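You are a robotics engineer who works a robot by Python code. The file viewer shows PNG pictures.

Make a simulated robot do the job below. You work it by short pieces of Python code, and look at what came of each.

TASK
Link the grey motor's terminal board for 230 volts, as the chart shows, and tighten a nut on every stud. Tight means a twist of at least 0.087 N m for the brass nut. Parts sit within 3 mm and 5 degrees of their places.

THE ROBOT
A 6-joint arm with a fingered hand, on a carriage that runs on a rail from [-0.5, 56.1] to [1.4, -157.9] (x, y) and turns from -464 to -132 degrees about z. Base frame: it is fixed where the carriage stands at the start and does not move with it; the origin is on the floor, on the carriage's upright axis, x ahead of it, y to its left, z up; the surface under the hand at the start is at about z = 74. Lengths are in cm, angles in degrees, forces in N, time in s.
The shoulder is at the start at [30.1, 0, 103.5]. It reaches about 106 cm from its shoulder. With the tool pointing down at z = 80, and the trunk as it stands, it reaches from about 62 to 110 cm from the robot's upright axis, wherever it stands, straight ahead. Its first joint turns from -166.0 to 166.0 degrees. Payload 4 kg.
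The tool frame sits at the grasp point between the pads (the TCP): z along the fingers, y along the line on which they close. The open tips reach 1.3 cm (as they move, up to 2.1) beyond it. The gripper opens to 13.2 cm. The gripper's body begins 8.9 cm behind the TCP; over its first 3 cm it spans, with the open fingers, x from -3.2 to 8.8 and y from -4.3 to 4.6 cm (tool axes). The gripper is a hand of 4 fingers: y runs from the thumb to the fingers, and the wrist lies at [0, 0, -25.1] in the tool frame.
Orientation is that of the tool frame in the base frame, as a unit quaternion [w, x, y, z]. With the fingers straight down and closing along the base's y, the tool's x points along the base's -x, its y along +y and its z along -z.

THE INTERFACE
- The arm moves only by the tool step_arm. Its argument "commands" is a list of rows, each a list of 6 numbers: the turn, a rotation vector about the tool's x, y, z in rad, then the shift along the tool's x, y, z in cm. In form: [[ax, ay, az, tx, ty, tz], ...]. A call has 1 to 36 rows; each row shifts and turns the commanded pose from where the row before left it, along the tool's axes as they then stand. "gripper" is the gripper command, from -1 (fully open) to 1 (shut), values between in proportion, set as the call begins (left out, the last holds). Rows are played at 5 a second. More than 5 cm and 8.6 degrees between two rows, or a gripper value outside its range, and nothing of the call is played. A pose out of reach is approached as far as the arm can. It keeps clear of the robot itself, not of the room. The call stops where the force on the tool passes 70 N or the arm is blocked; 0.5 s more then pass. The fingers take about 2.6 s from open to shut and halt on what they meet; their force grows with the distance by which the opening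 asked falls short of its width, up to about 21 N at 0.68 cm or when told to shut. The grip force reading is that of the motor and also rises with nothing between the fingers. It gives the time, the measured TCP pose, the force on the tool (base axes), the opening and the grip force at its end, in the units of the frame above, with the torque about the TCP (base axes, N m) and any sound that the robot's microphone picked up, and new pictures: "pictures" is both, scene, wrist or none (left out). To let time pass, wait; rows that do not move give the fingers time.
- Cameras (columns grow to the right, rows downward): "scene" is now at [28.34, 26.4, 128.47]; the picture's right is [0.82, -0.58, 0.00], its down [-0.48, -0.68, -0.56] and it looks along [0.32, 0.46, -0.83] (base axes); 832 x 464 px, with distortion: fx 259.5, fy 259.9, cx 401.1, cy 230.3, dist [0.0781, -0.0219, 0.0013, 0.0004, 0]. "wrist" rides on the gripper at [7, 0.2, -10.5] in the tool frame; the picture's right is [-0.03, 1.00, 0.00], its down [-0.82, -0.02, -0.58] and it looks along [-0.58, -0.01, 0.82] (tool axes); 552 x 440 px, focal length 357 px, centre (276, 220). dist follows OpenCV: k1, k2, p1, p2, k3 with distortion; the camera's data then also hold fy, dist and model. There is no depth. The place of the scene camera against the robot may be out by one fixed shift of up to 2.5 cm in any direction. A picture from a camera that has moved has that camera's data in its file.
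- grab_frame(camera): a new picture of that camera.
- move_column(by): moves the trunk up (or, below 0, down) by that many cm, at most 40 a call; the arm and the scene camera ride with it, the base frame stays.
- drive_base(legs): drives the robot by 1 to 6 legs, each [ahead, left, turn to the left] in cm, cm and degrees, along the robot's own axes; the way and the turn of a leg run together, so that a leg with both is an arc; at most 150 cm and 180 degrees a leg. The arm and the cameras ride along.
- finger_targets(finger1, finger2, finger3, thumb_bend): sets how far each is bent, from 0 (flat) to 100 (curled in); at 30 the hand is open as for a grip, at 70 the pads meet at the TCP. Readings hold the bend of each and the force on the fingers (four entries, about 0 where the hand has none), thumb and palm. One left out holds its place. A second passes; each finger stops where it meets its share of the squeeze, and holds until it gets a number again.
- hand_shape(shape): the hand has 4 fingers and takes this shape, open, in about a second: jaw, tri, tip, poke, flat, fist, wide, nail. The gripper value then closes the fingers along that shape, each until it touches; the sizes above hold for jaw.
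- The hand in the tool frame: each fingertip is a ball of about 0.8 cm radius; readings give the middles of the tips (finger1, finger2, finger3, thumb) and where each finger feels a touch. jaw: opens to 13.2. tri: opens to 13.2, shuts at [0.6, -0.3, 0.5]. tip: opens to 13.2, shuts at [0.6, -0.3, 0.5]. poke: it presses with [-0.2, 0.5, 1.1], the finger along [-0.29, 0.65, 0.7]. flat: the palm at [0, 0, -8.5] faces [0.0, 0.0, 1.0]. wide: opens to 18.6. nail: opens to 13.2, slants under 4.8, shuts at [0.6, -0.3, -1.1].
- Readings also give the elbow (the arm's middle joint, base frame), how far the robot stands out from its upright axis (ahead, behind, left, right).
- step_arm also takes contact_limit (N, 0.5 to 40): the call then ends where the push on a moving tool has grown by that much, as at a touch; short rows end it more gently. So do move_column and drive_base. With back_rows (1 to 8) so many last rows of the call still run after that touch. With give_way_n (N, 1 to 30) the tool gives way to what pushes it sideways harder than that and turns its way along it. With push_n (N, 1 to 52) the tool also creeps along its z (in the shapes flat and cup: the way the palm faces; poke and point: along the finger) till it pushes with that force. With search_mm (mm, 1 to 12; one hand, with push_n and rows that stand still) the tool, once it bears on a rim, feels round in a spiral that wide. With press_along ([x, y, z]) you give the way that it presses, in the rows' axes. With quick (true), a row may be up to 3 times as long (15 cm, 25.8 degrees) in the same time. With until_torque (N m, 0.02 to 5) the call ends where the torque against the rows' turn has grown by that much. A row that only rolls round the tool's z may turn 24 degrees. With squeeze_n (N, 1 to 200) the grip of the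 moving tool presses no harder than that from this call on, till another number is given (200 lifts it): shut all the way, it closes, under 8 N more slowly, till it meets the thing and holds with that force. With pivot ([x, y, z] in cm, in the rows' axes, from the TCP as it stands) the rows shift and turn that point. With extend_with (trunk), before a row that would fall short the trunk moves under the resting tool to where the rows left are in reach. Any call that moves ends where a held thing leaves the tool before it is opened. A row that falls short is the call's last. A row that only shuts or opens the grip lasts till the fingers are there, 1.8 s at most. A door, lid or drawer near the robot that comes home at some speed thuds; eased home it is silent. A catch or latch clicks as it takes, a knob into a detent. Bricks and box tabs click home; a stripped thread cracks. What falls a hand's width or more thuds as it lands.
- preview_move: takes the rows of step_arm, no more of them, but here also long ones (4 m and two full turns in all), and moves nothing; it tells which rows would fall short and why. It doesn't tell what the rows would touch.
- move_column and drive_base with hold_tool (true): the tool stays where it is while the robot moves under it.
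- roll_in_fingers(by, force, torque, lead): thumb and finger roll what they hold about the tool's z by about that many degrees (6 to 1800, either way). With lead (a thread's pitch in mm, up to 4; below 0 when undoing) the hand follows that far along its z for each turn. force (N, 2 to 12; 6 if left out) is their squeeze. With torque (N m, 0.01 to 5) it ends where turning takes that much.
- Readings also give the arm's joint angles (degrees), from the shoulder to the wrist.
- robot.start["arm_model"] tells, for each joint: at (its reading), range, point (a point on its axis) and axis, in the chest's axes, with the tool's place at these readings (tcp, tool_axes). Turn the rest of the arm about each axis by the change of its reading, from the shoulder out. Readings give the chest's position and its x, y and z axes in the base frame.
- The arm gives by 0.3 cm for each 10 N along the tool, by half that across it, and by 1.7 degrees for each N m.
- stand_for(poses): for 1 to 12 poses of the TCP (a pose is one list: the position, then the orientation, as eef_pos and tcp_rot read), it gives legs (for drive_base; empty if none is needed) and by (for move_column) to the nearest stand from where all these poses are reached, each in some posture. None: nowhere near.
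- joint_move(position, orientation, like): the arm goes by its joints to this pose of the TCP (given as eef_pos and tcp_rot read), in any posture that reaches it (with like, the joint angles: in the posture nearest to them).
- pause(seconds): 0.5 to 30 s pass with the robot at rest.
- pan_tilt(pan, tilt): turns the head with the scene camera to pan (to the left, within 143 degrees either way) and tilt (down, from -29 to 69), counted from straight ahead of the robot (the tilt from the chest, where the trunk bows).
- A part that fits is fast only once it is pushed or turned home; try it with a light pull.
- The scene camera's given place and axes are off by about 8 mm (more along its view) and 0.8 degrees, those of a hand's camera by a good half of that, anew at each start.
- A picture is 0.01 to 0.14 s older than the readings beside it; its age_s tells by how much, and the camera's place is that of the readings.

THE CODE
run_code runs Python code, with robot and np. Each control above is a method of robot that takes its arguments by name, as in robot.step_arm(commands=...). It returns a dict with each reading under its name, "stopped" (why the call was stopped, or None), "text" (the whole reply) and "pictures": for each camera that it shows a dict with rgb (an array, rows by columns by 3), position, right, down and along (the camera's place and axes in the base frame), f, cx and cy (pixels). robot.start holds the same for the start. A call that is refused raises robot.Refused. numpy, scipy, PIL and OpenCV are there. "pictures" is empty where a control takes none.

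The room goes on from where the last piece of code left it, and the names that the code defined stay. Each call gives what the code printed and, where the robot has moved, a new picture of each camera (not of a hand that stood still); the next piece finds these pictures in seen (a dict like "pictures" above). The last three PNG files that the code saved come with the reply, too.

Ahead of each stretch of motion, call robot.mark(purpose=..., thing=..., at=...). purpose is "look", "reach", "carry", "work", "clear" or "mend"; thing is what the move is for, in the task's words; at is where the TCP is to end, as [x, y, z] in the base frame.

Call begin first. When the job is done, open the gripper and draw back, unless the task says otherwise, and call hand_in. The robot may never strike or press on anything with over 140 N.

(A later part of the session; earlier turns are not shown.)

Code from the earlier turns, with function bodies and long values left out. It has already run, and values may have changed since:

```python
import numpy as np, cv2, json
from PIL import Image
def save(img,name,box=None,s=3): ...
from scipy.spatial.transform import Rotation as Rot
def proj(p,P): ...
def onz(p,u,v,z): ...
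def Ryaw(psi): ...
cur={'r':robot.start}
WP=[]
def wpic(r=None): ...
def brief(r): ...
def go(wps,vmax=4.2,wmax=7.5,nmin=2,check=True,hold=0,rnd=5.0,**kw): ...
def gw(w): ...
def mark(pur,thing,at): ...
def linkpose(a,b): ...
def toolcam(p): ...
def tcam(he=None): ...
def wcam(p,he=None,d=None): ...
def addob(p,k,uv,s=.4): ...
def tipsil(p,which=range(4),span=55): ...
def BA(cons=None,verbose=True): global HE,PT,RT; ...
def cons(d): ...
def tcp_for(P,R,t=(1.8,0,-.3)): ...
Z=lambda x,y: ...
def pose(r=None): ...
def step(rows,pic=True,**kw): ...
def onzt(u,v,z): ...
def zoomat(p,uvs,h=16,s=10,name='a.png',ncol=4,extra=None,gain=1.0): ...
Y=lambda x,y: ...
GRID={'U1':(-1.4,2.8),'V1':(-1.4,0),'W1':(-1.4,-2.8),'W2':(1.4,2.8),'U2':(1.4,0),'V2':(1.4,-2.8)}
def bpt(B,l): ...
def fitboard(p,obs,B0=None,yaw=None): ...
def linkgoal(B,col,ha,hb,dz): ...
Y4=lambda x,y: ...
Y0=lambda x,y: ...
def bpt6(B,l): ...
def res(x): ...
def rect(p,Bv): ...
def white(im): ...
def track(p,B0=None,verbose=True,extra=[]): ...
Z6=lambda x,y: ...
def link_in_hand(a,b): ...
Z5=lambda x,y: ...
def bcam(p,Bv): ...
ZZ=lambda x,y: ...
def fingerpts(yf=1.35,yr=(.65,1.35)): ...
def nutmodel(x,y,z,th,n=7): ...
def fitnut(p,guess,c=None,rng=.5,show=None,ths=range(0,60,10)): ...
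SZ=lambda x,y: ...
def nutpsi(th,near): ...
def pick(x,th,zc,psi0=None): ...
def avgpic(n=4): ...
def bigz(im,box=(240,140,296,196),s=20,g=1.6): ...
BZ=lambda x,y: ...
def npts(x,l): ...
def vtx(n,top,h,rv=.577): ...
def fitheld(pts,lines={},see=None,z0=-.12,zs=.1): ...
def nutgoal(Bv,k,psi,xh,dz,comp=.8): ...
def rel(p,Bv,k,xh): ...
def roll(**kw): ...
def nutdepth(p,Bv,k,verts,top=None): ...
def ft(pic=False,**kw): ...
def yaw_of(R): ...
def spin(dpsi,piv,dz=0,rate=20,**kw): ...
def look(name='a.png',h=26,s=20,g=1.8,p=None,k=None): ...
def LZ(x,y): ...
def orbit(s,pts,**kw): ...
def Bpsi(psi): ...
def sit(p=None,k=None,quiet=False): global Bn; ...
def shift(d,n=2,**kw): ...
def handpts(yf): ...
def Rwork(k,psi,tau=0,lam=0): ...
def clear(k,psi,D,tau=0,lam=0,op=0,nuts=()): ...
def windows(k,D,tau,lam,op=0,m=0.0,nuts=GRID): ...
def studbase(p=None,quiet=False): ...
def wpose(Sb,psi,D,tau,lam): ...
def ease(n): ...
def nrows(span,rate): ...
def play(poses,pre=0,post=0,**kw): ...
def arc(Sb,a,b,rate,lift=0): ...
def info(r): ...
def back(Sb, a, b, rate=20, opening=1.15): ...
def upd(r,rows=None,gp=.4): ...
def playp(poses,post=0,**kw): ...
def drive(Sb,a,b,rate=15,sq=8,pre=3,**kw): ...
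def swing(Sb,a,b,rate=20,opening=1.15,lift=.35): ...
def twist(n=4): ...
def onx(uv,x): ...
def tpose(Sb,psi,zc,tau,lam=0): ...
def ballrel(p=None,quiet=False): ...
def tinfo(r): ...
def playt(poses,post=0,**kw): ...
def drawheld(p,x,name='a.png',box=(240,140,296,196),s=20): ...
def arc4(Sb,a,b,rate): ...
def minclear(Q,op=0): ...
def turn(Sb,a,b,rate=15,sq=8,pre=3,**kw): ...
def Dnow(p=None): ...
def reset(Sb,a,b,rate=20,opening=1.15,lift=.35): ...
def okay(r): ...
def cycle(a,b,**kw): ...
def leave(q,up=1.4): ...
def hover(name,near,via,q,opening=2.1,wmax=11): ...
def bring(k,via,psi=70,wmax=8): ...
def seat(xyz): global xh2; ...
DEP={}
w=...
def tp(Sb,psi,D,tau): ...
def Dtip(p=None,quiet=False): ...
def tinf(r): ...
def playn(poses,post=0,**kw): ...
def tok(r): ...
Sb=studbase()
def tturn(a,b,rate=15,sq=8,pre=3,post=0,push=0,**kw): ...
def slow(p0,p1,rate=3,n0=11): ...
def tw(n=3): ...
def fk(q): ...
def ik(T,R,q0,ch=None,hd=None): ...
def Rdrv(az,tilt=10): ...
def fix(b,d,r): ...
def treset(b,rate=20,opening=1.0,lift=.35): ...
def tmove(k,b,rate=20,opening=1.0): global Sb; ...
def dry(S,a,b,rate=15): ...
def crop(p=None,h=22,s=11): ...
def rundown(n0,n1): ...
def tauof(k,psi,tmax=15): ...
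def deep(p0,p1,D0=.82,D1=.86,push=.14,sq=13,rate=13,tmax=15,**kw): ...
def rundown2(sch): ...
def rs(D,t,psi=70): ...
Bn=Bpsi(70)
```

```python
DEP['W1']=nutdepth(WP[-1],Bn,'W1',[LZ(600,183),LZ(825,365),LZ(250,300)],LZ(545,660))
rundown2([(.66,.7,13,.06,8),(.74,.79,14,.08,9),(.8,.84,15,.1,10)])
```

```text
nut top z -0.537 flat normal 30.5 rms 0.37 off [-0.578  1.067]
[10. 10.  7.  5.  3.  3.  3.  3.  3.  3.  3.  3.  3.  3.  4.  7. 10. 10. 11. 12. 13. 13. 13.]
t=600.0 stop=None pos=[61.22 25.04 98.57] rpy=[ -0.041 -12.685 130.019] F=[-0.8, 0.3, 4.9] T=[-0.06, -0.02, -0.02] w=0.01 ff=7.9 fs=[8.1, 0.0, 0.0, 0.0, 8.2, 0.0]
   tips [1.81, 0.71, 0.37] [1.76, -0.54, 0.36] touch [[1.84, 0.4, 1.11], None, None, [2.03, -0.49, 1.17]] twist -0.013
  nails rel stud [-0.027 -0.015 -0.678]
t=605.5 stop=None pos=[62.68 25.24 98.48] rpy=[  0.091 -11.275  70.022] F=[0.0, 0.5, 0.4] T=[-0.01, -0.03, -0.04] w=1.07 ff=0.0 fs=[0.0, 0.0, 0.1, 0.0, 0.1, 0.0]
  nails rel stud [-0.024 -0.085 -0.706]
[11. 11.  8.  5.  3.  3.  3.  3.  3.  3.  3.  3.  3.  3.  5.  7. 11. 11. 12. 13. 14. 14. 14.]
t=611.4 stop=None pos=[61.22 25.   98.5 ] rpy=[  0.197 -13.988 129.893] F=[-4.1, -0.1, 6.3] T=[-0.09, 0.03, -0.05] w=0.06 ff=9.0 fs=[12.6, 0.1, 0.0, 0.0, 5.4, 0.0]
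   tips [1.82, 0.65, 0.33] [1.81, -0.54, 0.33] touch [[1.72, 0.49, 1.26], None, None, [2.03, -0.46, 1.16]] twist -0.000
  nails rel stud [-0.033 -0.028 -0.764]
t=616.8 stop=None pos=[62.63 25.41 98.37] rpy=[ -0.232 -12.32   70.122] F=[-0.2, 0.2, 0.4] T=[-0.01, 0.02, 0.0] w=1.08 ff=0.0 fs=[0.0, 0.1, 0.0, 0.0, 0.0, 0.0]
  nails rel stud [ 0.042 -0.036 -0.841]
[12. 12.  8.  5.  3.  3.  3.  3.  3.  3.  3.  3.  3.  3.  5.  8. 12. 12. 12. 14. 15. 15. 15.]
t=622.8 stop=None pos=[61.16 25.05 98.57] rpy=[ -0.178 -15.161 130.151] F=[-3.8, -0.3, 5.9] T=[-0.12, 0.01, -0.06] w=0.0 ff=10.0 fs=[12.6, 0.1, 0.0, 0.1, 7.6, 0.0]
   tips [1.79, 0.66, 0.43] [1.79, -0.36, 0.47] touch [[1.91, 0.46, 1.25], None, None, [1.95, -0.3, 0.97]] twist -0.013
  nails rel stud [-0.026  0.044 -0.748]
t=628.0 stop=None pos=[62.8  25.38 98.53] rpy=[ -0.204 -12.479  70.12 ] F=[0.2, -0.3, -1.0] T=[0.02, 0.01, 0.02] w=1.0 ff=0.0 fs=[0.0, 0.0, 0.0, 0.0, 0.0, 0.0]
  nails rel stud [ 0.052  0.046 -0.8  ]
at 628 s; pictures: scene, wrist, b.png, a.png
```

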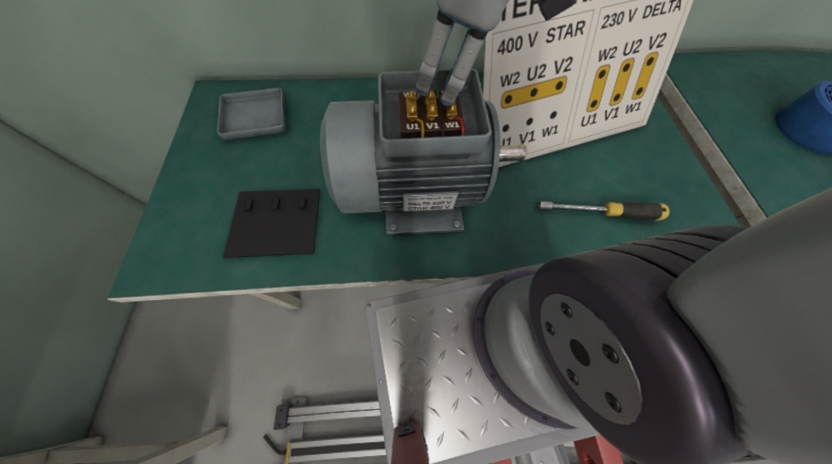

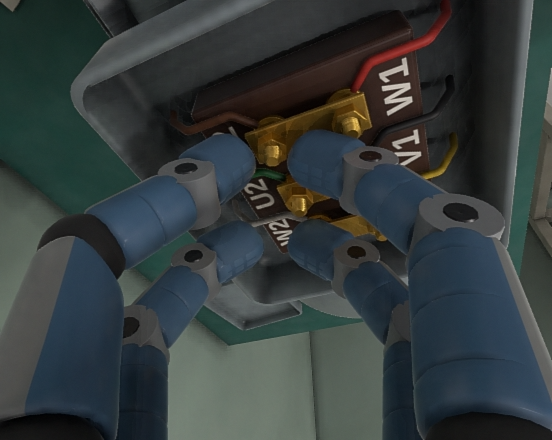

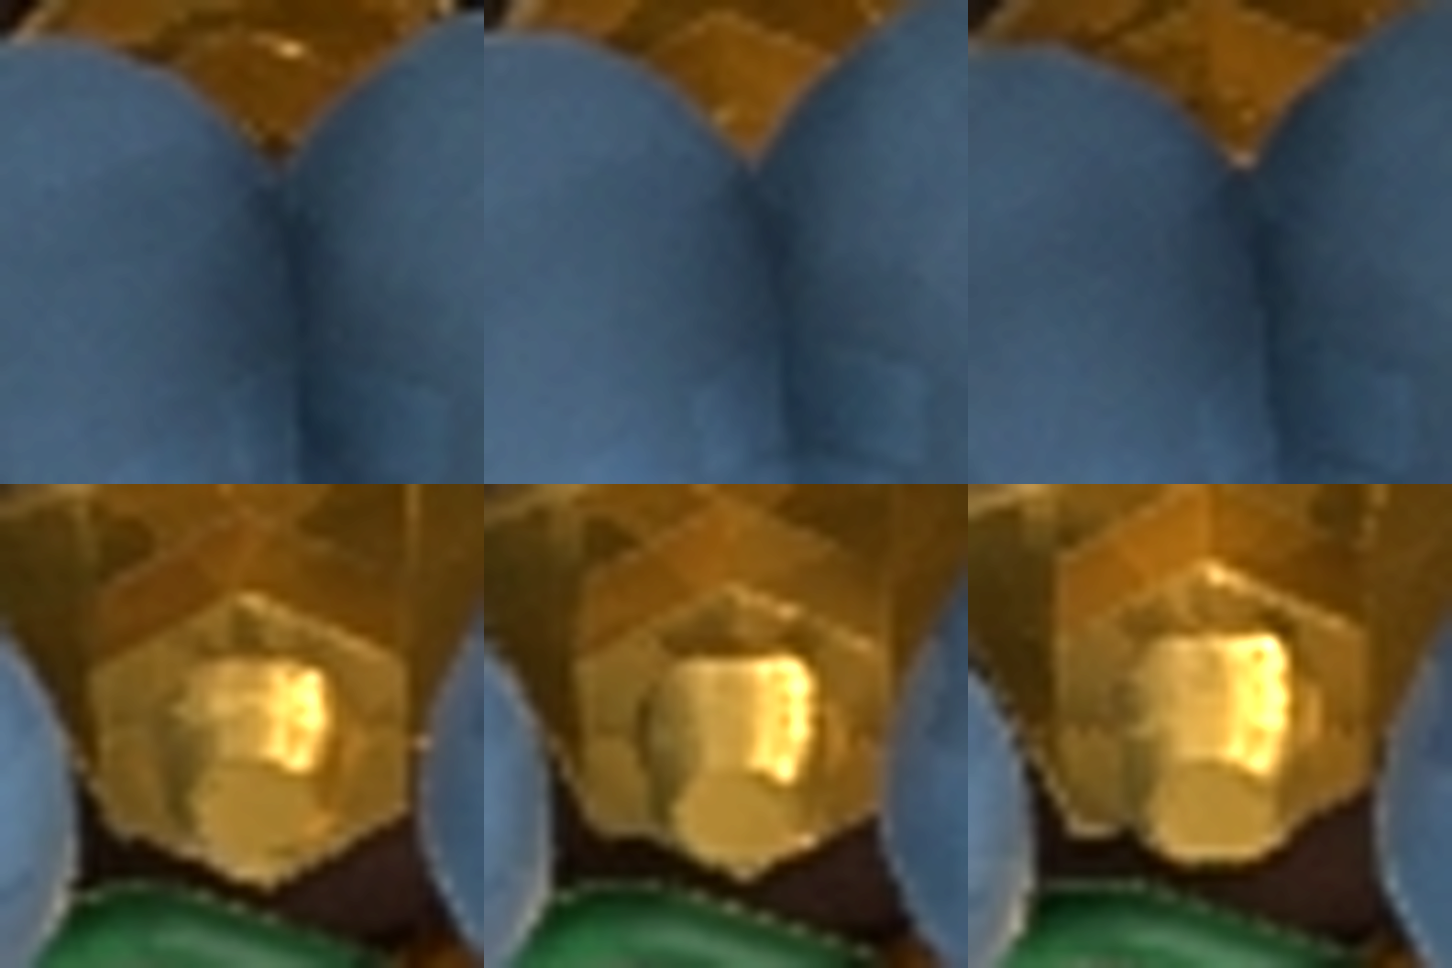

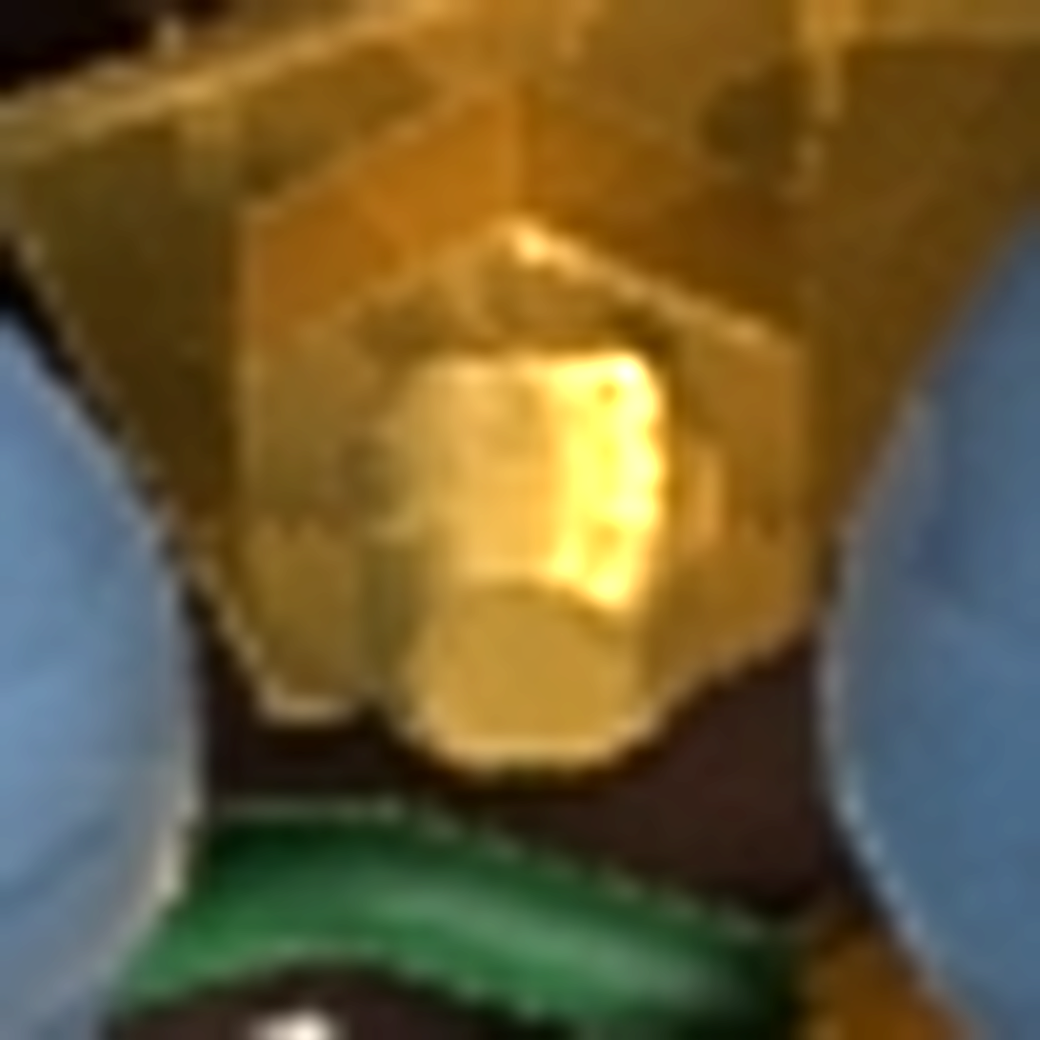

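```python
nutdepth(WP[-1],Bn,'V2',[LZ(520,222),LZ(805,350),LZ(245,360),LZ(805,620)],LZ(525,668))
r=deep(70,-225,D0=.82,D1=.86,push=.12,sq=13,until_torque=.11);look();print(cur['q'])
```

```text
nut top z -0.496 flat normal 38.6 rms 0.34 off [-0.362  1.226]
[12. 12.  9.  6.  4.  3.  3.  3.  3.  3.  3.  3.  3.  3.  3.  4.  6.  9. 12. 12. 12. 14. 15. 15. 15.]
t=634.4 stop=None pos=[60.73 25.16 98.43] rpy=[ -0.121 -15.344 135.061] F=[-11.7, 6.0, 8.1] T=[0.02, 0.07, 0.0] w=0.02 ff=12.9 fs=[0.1, 0.0, 0.1, 0.0, 21.9, 0.0]
   tips [1.77, 0.58, 0.4] [1.45, -0.12, 0.26] touch [None, None, None, [1.8, -0.12, 0.73]] twist 0.061
track failed
[-225.      0.86   15.  ]
at 634 s; pictures: scene, wrist, a.png
```

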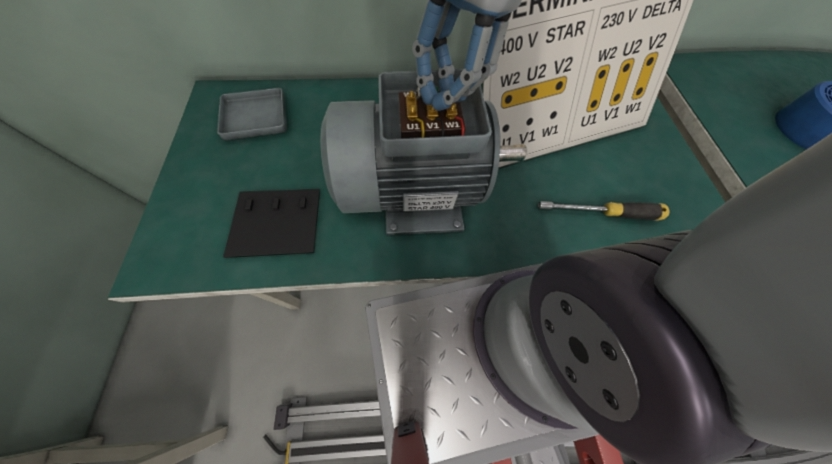

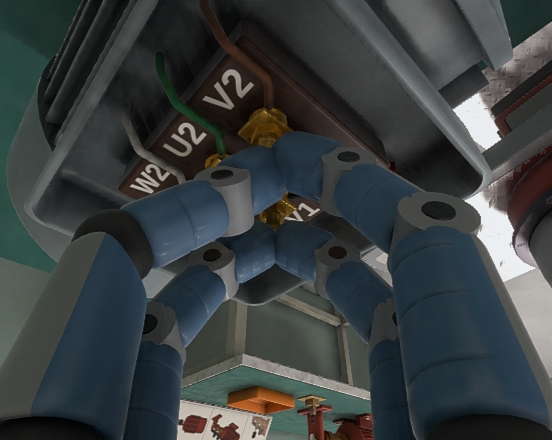

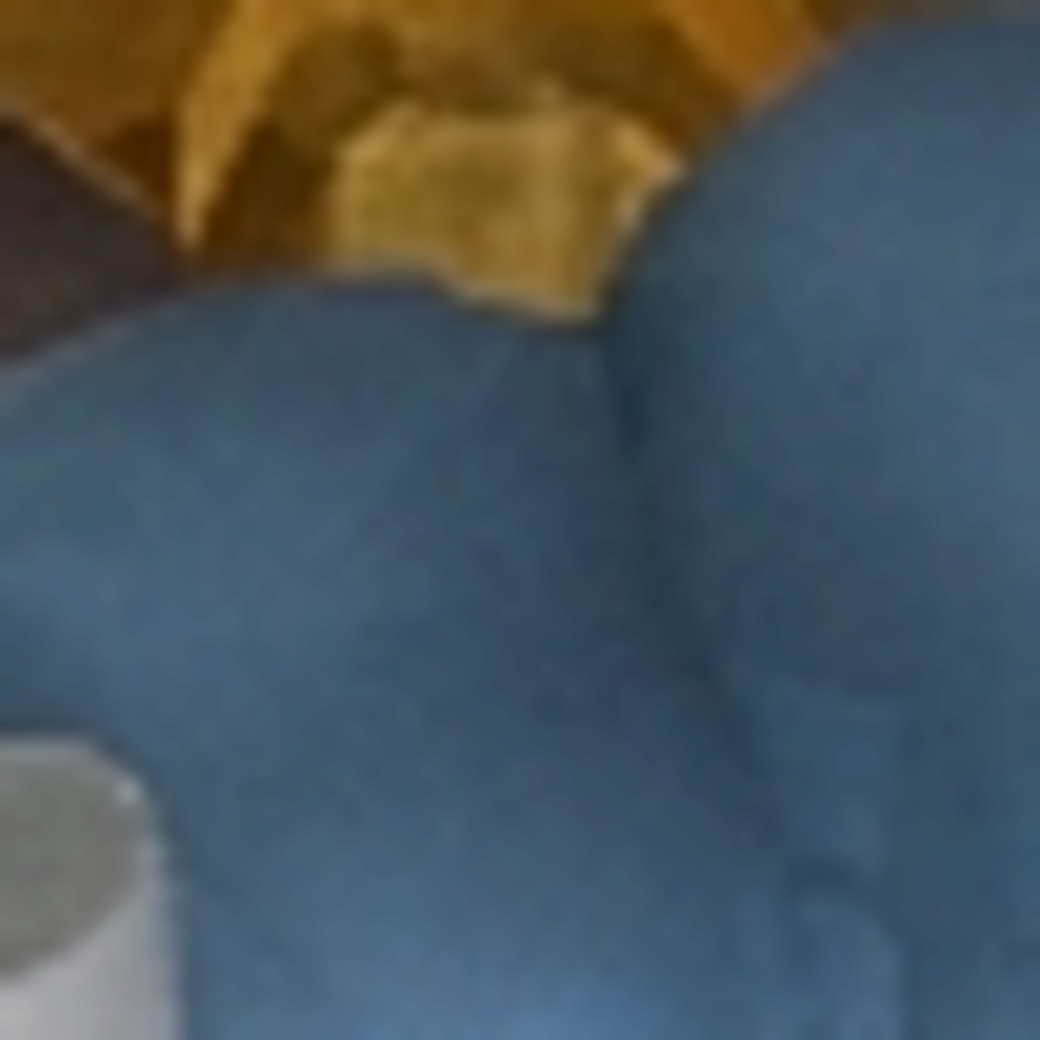

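```python
q=cur['q'];L=[tp(Sb,*q),tp(Sb,q[0],.4,14),tp(Sb,q[0]-2,-.3,12),tp(Sb,q[0]-5,-1.1,9),tp(Sb,q[0]-8,-1.8,6),tp(Sb,q[0]-10,-2.2,4)]
mark('clear','nut on stud V2',L[-1][0])
r=play(L,pre=1,gripper=gw(1.4),squeeze_n=200,pic=False);cur['freeze']=False;upd(r)
r=robot.hand_shape(shape='jaw');upd(r)
r=robot.grab_frame(camera='wrist');w=wpic(r);w['tp']=pose();Wall=w;Dtip()
def six(p,Bv,name='a.png',h=22,s=11):
    ims=[];cur['six']={}
    for k in['W2','U2','V2','U1','V1','W1']:
        uv=proj(wcam(p),bpt6(Bv,[*GRID[k],-.4]))[0];u0,v0=int(uv[0])-h,int(uv[1])-h;cur['six'][k]=(u0,v0,s)
        im=cv2.copyMakeBorder(p['rgb'],60,60,60,60,0);im=bigz(im,(u0+60,v0+60,u0+60+2*h,v0+60+2*h),s,1.6).copy();cv2.putText(im,k,(5,22),0,.8,(0,255,255),2);ims.append(im)
    Image.fromarray(np.vstack([np.hstack(ims[:3]),np.hstack(ims[3:])])).save(name)
six(Wall,Bn)
```

```text
t=638.1 stop=None pos=[ 60.97  25.25 101.16] rpy=[ -0.395  -3.955 124.935] F=[0.1, 0.2, 0.2] T=[-0.03, -0.04, 0.0] w=1.43 ff=0.1 fs=[0.0, 0.1, 0.0, 0.0, 0.0, 0.1]
Traceback (most recent call last):
  File "code178", line 5, in <module>
    r=robot.grab_frame(camera='wrist');w=wpic(r);w['tp']=pose();Wall=w;Dtip()
                                         ~~~~^^^
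  File "code9", line 11, in wpic
    p=dict(p);p['tcp']=np.array(r['eef_pos']);p['q']=r['tcp_rot'];p['tips']=r.get('fingertips');WP.append(p);return p
                                ~^^^^^^^^^^^
KeyError: 'eef_pos'
at 639 s; pictures: scene, wrist
```

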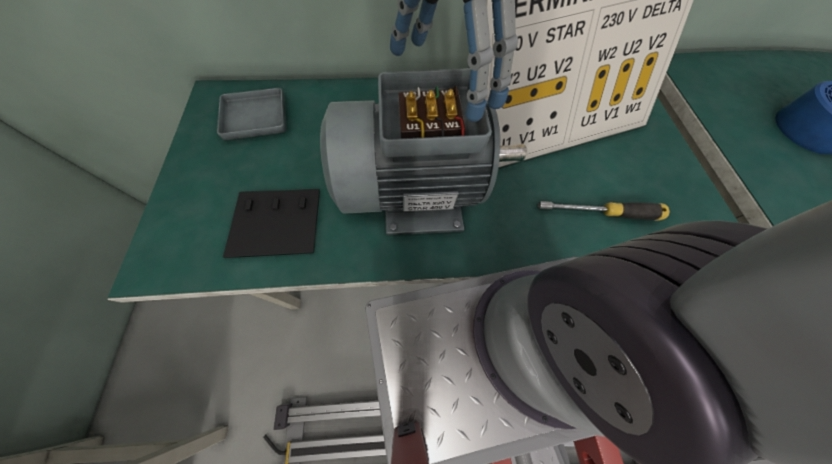

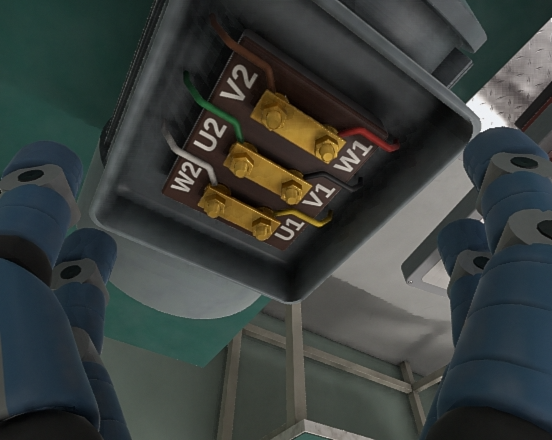

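```python
def snap(n=4):
    ims=[robot.grab_frame(camera='wrist')['pictures']['wrist'] for i in range(n)]
    w=dict(ims[-1]);w['rgb']=np.mean([i['rgb'] for i in ims],0).round().astype(np.uint8);w['tp']=pose();WP.append(w);return w
Wall=snap();Dtip();Ball=Bn.copy()
def six(p,Bv,name='a.png',h=18,s=14):
    ims=[];cur['six']={}
    for n,k in enumerate(['W2','U2','V2','U1','V1','W1']):
        uv=proj(wcam(p),bpt6(Bv,[*GRID[k],-.4]))[0];u0,v0=int(uv[0])-h,int(uv[1])-h;cur['six'][k]=(u0,v0,s,(n%3)*2*h*s,(n//3)*2*h*s)
        im=cv2.copyMakeBorder(p['rgb'],60,60,60,60,0);im=bigz(im,(u0+60,v0+60,u0+60+2*h,v0+60+2*h),s,1.7).copy();cv2.putText(im,k,(5,22),0,.8,(0,255,255),2);ims.append(im)
    Image.fromarray(np.vstack([np.hstack(ims[:3]),np.hstack(ims[3:])])).save(name)
def SX(k,x,y):
    u0,v0,s,ox,oy=cur['six'][k];return np.array([u0+(x-ox)/s-.5,v0+(y-oy)/s-.5])
six(Wall,Bn)
```

```text
nails rel stud [0.038 0.016 2.145]
at 639 s; pictures: a.png
```

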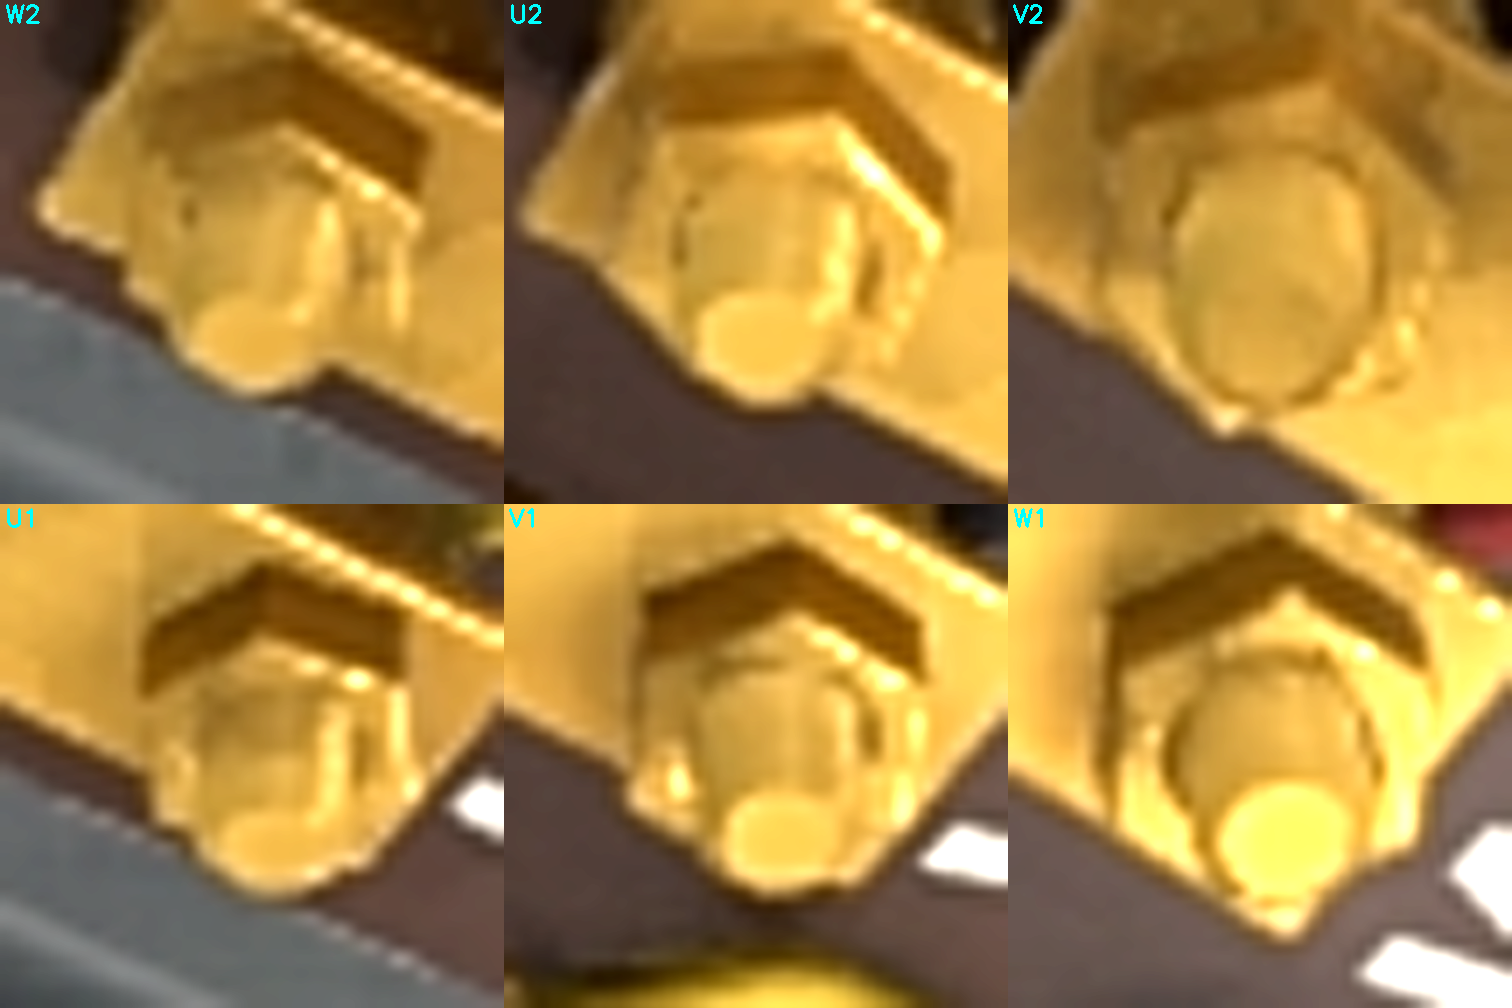

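```python
PX={'W2':([(285,125),(420,205),(145,175)],(255,340)),'U2':([(835,113),(945,235),(665,130)],(762,337)),'V2':([(1325,82),(1450,225),(1125,135),(1225,430)],(1270,335)),
'U1':([(258,638),(405,690),(145,700)],(275,850)),'V1':([(797,612),(925,688),(645,672)],(783,840)),'W1':([(1290,592),(1432,678),(1122,675),(1290,940)],(1286,838))}
for k,(v,t) in PX.items():
    print(k,end=' ');DEP[k]=nutdepth(Wall,Ball,k,[SX(k,*a) for a in v],SX(k,*t))
# scene camera offset, from known things
sc=seen['scene']
for nm,uv,P in[('n1',(188.5,194),(61.63,76.27,74.3)),('n5',(277.5,156.5),(71.19,59.53,74.3)),('n6',(317,263.5),(44.87,47.76,74.3)),('n4',(295,225.7),(52.75,52.86,74.75))]:
    print(nm,onz(sc,*uv,P[2])-P)
```

```text
W2 nut top z -0.499 flat normal 23.7 rms 0.29 off [0.749 0.475]
U2 nut top z -0.51 flat normal 9.5 rms 0.28 off [0.257 0.291]
V2 nut top z -0.493 flat normal 17.7 rms 0.49 off [0.14  0.612]
U1 nut top z -0.539 flat normal 37.6 rms 0.29 off [0.475 0.633]
V1 nut top z -0.532 flat normal 29.0 rms 0.29 off [0.297 0.631]
W1 nut top z -0.457 flat normal 35.4 rms 0.87 off [-0.119  0.29 ]
n1 [-0.622  2.392 -0.   ]
n5 [0.204 1.13  0.   ]
n6 [-1.592  0.677  0.   ]
n4 [-0.793  1.029  0.   ]
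at 639 s; pictures: none, as the robot has not moved
```

```python
TH={k:v[1]%60 for k,v in DEP.items()};TH['W2']=22.;TH['W1']=32.
Rp=Ryaw(83.8)*Rot.from_euler('y',-7.5,degrees=True);Tp=np.array([53.4,-20.0,82.5])
mark('reach','nut driver',Tp)
r=go([(np.array([59,8,102.]),Ryaw(108)*Rot.from_euler('y',-5,degrees=True)),(np.array([54,-17,92.]),Rp),(Tp,Rp)],hold=1,gripper=gw(6.5))
print(r['joint angles'],r['fingertips'])
```

```text
t=643.0 stop=None pos=[ 53.6  -19.82  82.39] rpy=[-0.319 -7.57  83.765] F=[0.1, -1.2, 0.6] T=[0.03, 0.01, -0.01] w=6.48 ff=0.1 fs=[0.0, 0.0, 0.1, 0.0, 0.0, 0.0]
[67.8, 28.1, 0.0, 124.8, 8.8, 33.2, 120.8] [[1.79, 3.89, 0.46], [-1.79, 4.02, 0.44], [-1.86, -3.99, 0.53], [1.94, -4.06, 0.45]]
at 643 s; pictures: scene, wrist
```

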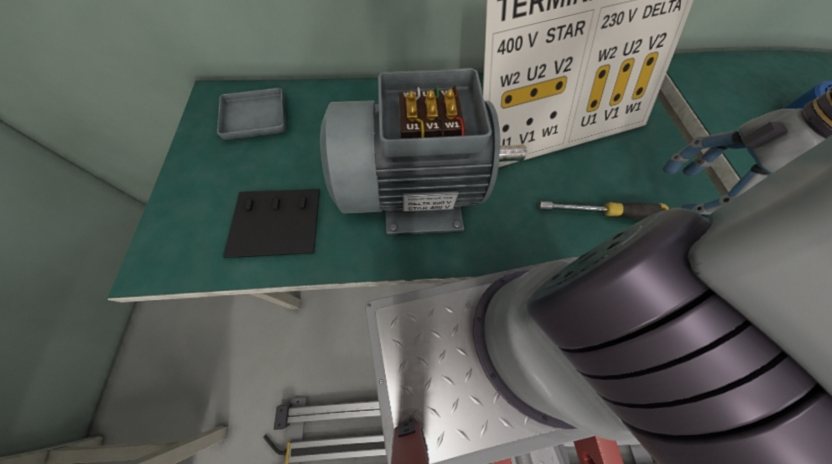

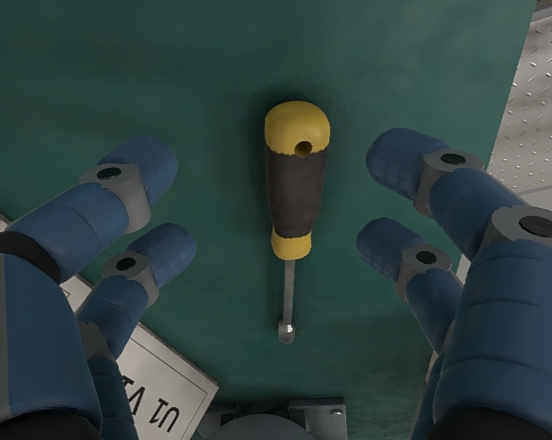

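```python
Wd=snap();c=wcam(Wd);print(pose()[0])
save(Wd['rgb'],'a.png',(240,90,350,355),4)
im=Wd['rgb'].astype(float)
g=im[...,1]-im[...,0]   # green excess
rows=[]
for v in list(range(112,256,8))+[265,280,295,310,322,328,334]:
    line=g[v,250:345];m=line<8
    idx=np.where(m)[0]
    if len(idx)==0:continue
    a,b=idx[0],idx[-1]
    fa=a-(8-line[a])/(line[a-1]-line[a]+1e-9) if a>0 else a;fb=b+(8-line[b])/(line[b+1]-line[b]+1e-9)
    ua,ub=250+fa,250+fb
    z=75.5 if v<256 else 75.0
    A,B=onz(c,ua,v,z),onz(c,ub,v,z);rows.append((v,ua,ub));print(v,round(ua,1),round(ub,1),((A+B)/2).round(2),round(np.linalg.norm(A-B),2))
```

```text
[ 53.48  -19.928  82.456]
112 266.4 324.3 [ 52.36 -20.2   75.5 ] 2.86
120 263.0 328.8 [ 52.38 -19.77  75.5 ] 3.3
128 262.3 330.7 [ 52.39 -19.33  75.5 ] 3.48
136 262.5 330.2 [ 52.45 -18.87  75.5 ] 3.51
144 263.7 328.9 [ 52.5  -18.41  75.5 ] 3.44
152 263.5 326.7 [ 52.61 -17.93  75.5 ] 3.39
160 264.3 326.3 [ 52.66 -17.43  75.5 ] 3.39
168 264.0 324.4 [ 52.77 -16.92  75.5 ] 3.36
176 264.7 323.7 [ 52.83 -16.38  75.5 ] 3.34
184 264.3 322.3 [ 52.94 -15.82  75.5 ] 3.35
192 265.0 321.6 [ 53.01 -15.24  75.5 ] 3.33
200 265.8 320.1 [ 53.09 -14.64  75.5 ] 3.26
208 267.7 318.6 [ 53.15 -14.01  75.5 ] 3.11
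216 269.2 315.7 [ 53.27 -13.37  75.5 ] 2.9
224 271.0 312.4 [ 53.39 -12.69  75.5 ] 2.64
232 270.5 311.2 [ 53.52 -11.99  75.5 ] 2.65
240 269.9 311.5 [ 53.62 -11.26  75.5 ] 2.77
248 271.3 310.8 [ 53.68 -10.48  75.5 ] 2.68
265 284.5 294.6 [54.04 -8.15 75.  ] 0.74
280 284.0 293.3 [54.32 -6.41 75.  ] 0.71
295 283.6 292.4 [54.59 -4.49 75.  ] 0.71
310 283.0 291.6 [54.91 -2.39 75.  ] 0.72
322 278.3 292.7 [55.29 -0.57 75.  ] 1.26
328 277.8 294.6 [55.35  0.42 75.  ] 1.51
334 278.8 294.0 [55.46  1.45 75.  ] 1.4
at 643 s; pictures: a.png
```

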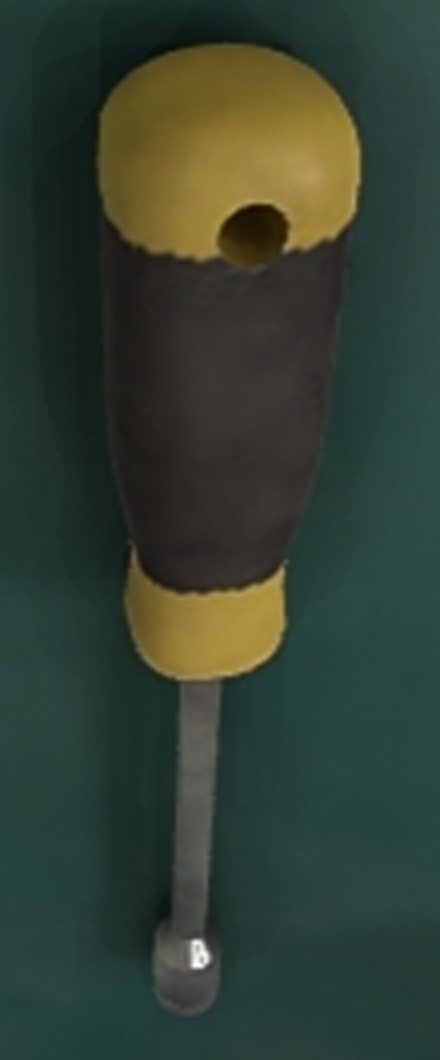

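```python
Rp=Ryaw(81.5)*Rot.from_euler('y',-7.5,degrees=True);Tp=np.array([52.83,-16.45,75.6])-Rp.apply([0,0,.4])
mark('reach','nut driver',Tp);print(Tp)
r=go([(Tp+[0,-.3,2.5],Rp),(Tp,Rp)],vmax=2,hold=1,gripper=gw(5.2));Wd2=WP[-1];print(r.get('touch'))
save(Wd2['rgb'],'a.png',(150,60,410,440),3)
```

```text
[ 52.822 -16.502  75.997]
t=644.7 stop=None pos=[ 52.98 -16.5   76.09] rpy=[-0.097 -7.646 81.72 ] F=[0.2, 0.5, -0.3] T=[-0.03, -0.05, -0.01] w=5.1 ff=0.1 fs=[0.0, 0.0, 0.1, 0.0, 0.0, 0.0]
None
at 645 s; pictures: scene, wrist, a.png
```

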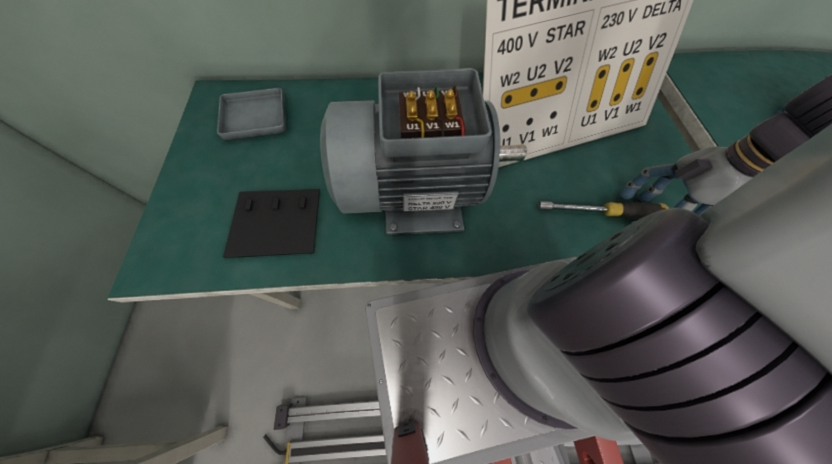

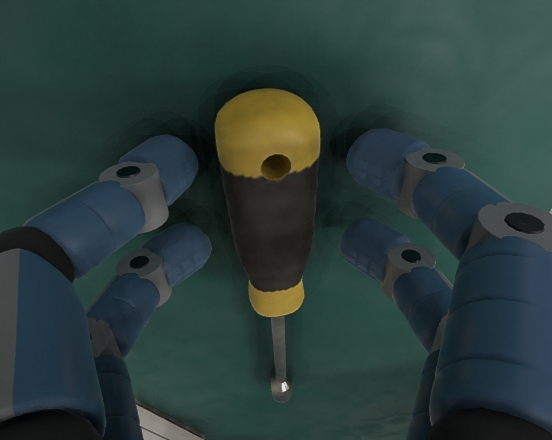

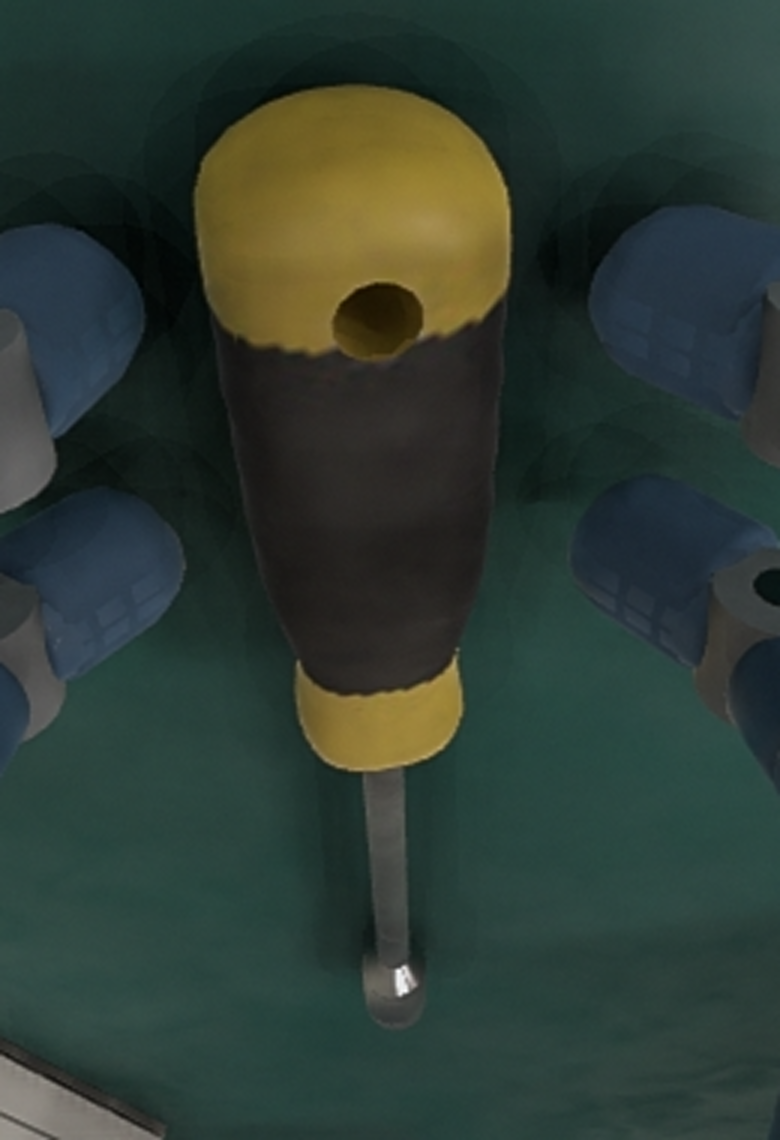

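```python
Wd2=snap()
r=step([[0,0,0,0,-.12,0]]+[[0]*6]*5,gripper=1,squeeze_n=200);print(r['fingertips'],r.get('touch'));Wd3=WP[-1];DRV0=pose();F0=np.array(r['wrist_force'])
if r['finger_force']>4:
    p,R=pose();mark('carry','nut driver',p+[0,0,4])
    r=go([(p+[0,0,4],R)],vmax=1.5,hold=2);print(r['fingertips'],r.get('touch'),r.get('mean force'))
Image.fromarray(np.hstack([cv2.resize(w['rgb'][60:440,190:370],None,fx=2.6,fy=2.6,interpolation=cv2.INTER_CUBIC) for w in(Wd2,Wd3,WP[-1])])).save('a.png')
```

```text
t=646.3 stop=None pos=[ 52.95 -16.45  76.04] rpy=[-0.109 -7.485 81.72 ] F=[-0.3, 0.3, -0.5] T=[-0.06, 0.04, 0.02] w=2.87 ff=15.8 fs=[14.9, 15.7, 14.9, 0.0, 15.3, 0.0]
[[1.72, 2.23, 0.46], [-1.87, 2.22, 0.45], [-1.76, -1.93, 0.36], [1.91, -2.05, 0.45]] [[1.52, 1.74, 0.36], [-1.8, 1.75, 0.45], [-1.73, -1.42, 0.51], [1.72, -1.57, 0.51]]
t=647.9 stop=None pos=[ 52.86 -16.52  80.06] rpy=[-0.12  -7.323 81.721] F=[0.0, -0.1, -1.5] T=[-0.12, 0.02, 0.04] w=2.87 ff=21.1 fs=[17.2, 17.9, 16.9, 0.1, 17.4, 0.0]
[[1.72, 2.23, 0.46], [-1.87, 2.22, 0.45], [-1.76, -1.93, 0.36], [1.91, -1.87, 0.37]] [[1.58, 1.69, 0.4], [-1.8, 1.66, 0.39], [-1.8, -1.45, 0.55], [1.67, -1.52, 0.42]] [0.58, 0.14, -0.7]
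at 648 s; pictures: scene, wrist, a.png
```

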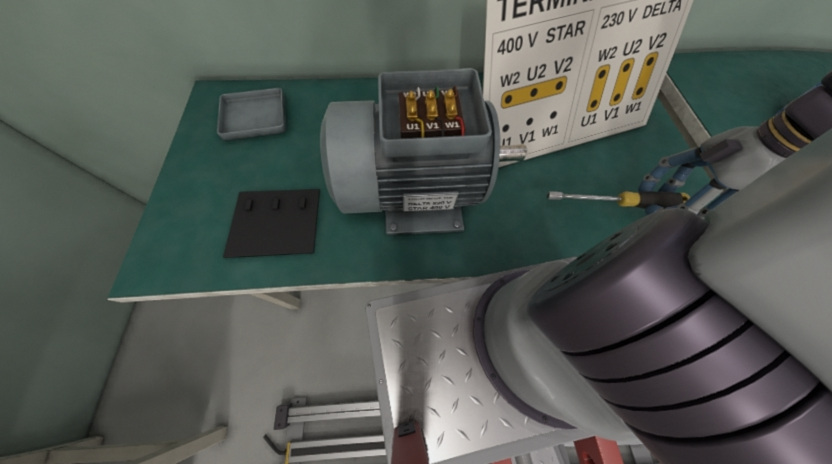

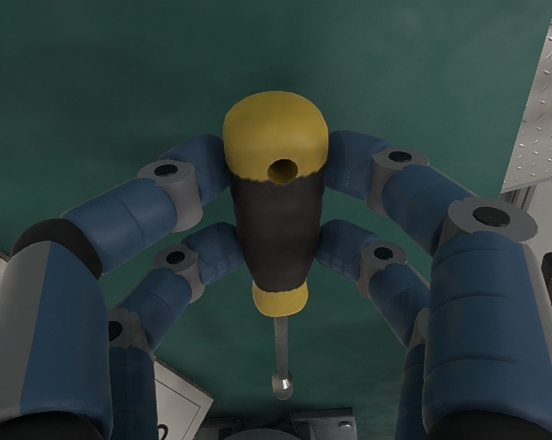

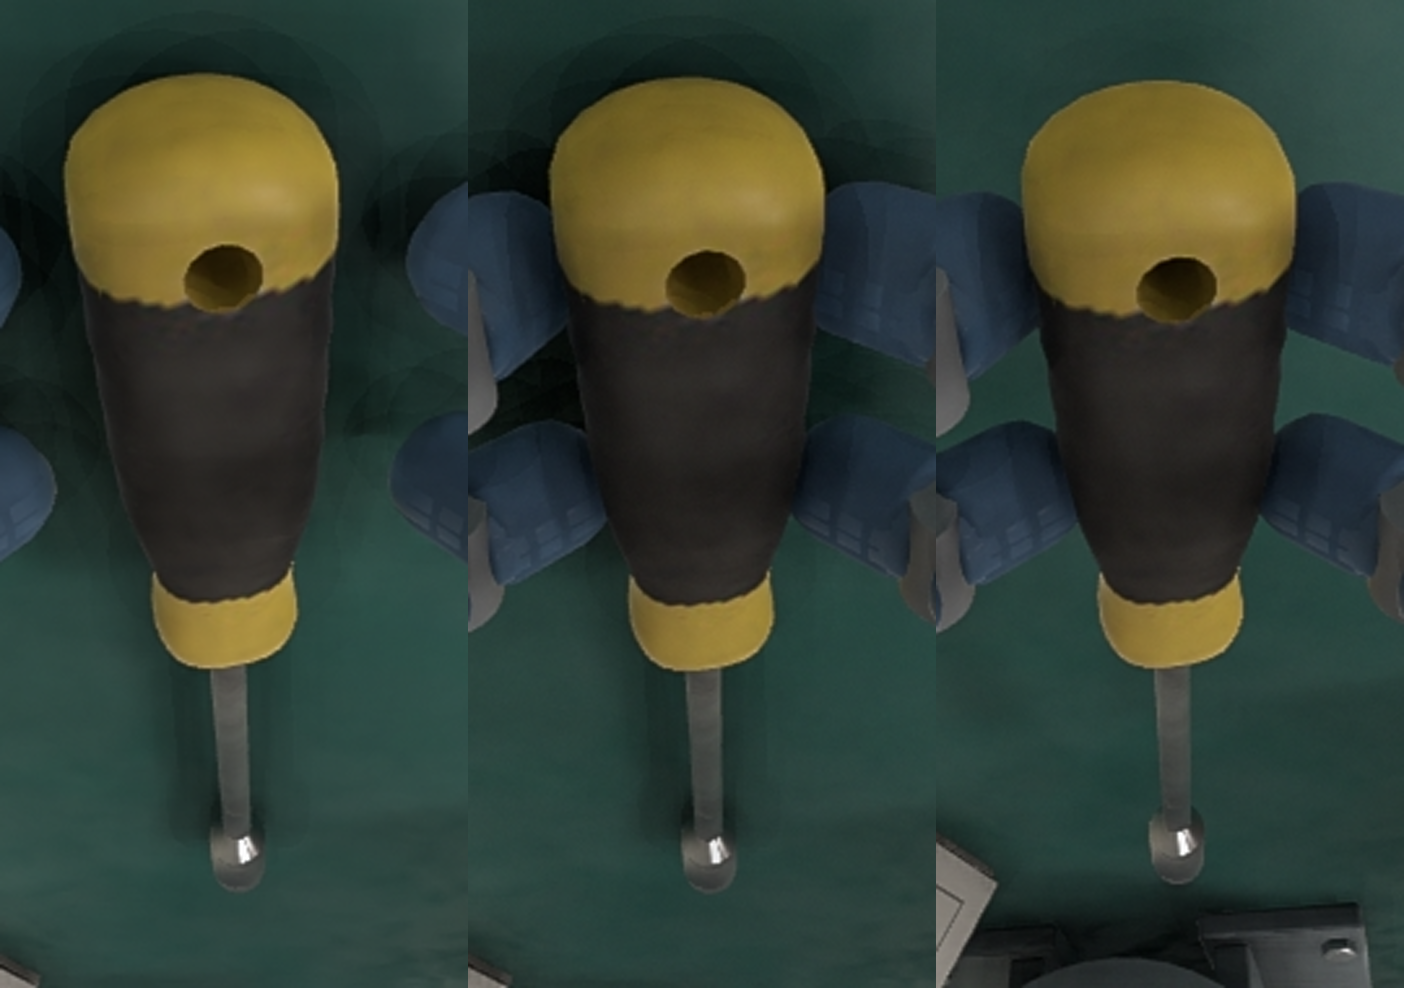

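```python
Wh=snap(6)
ims=[]
for w,(u,v) in[(Wd,(286,330)),(Wd2,(281,388)),(Wh,(283,386))]:
    ims.append(bigz(w['rgb'],(u-16,v-20,u+16,v+20),15,2.0))
Image.fromarray(np.hstack(ims)).save('a.png')
ims=[]
for w,(u,v) in[(Wd,(291,255)),(Wd2,(277,312)),(Wh,(280,312))]:
    ims.append(bigz(w['rgb'],(u-16,v-10,u+16,v+14),15,2.0))
Image.fromarray(np.hstack(ims)).save('b.png')
```

```text
at 648 s; pictures: a.png, b.png
```

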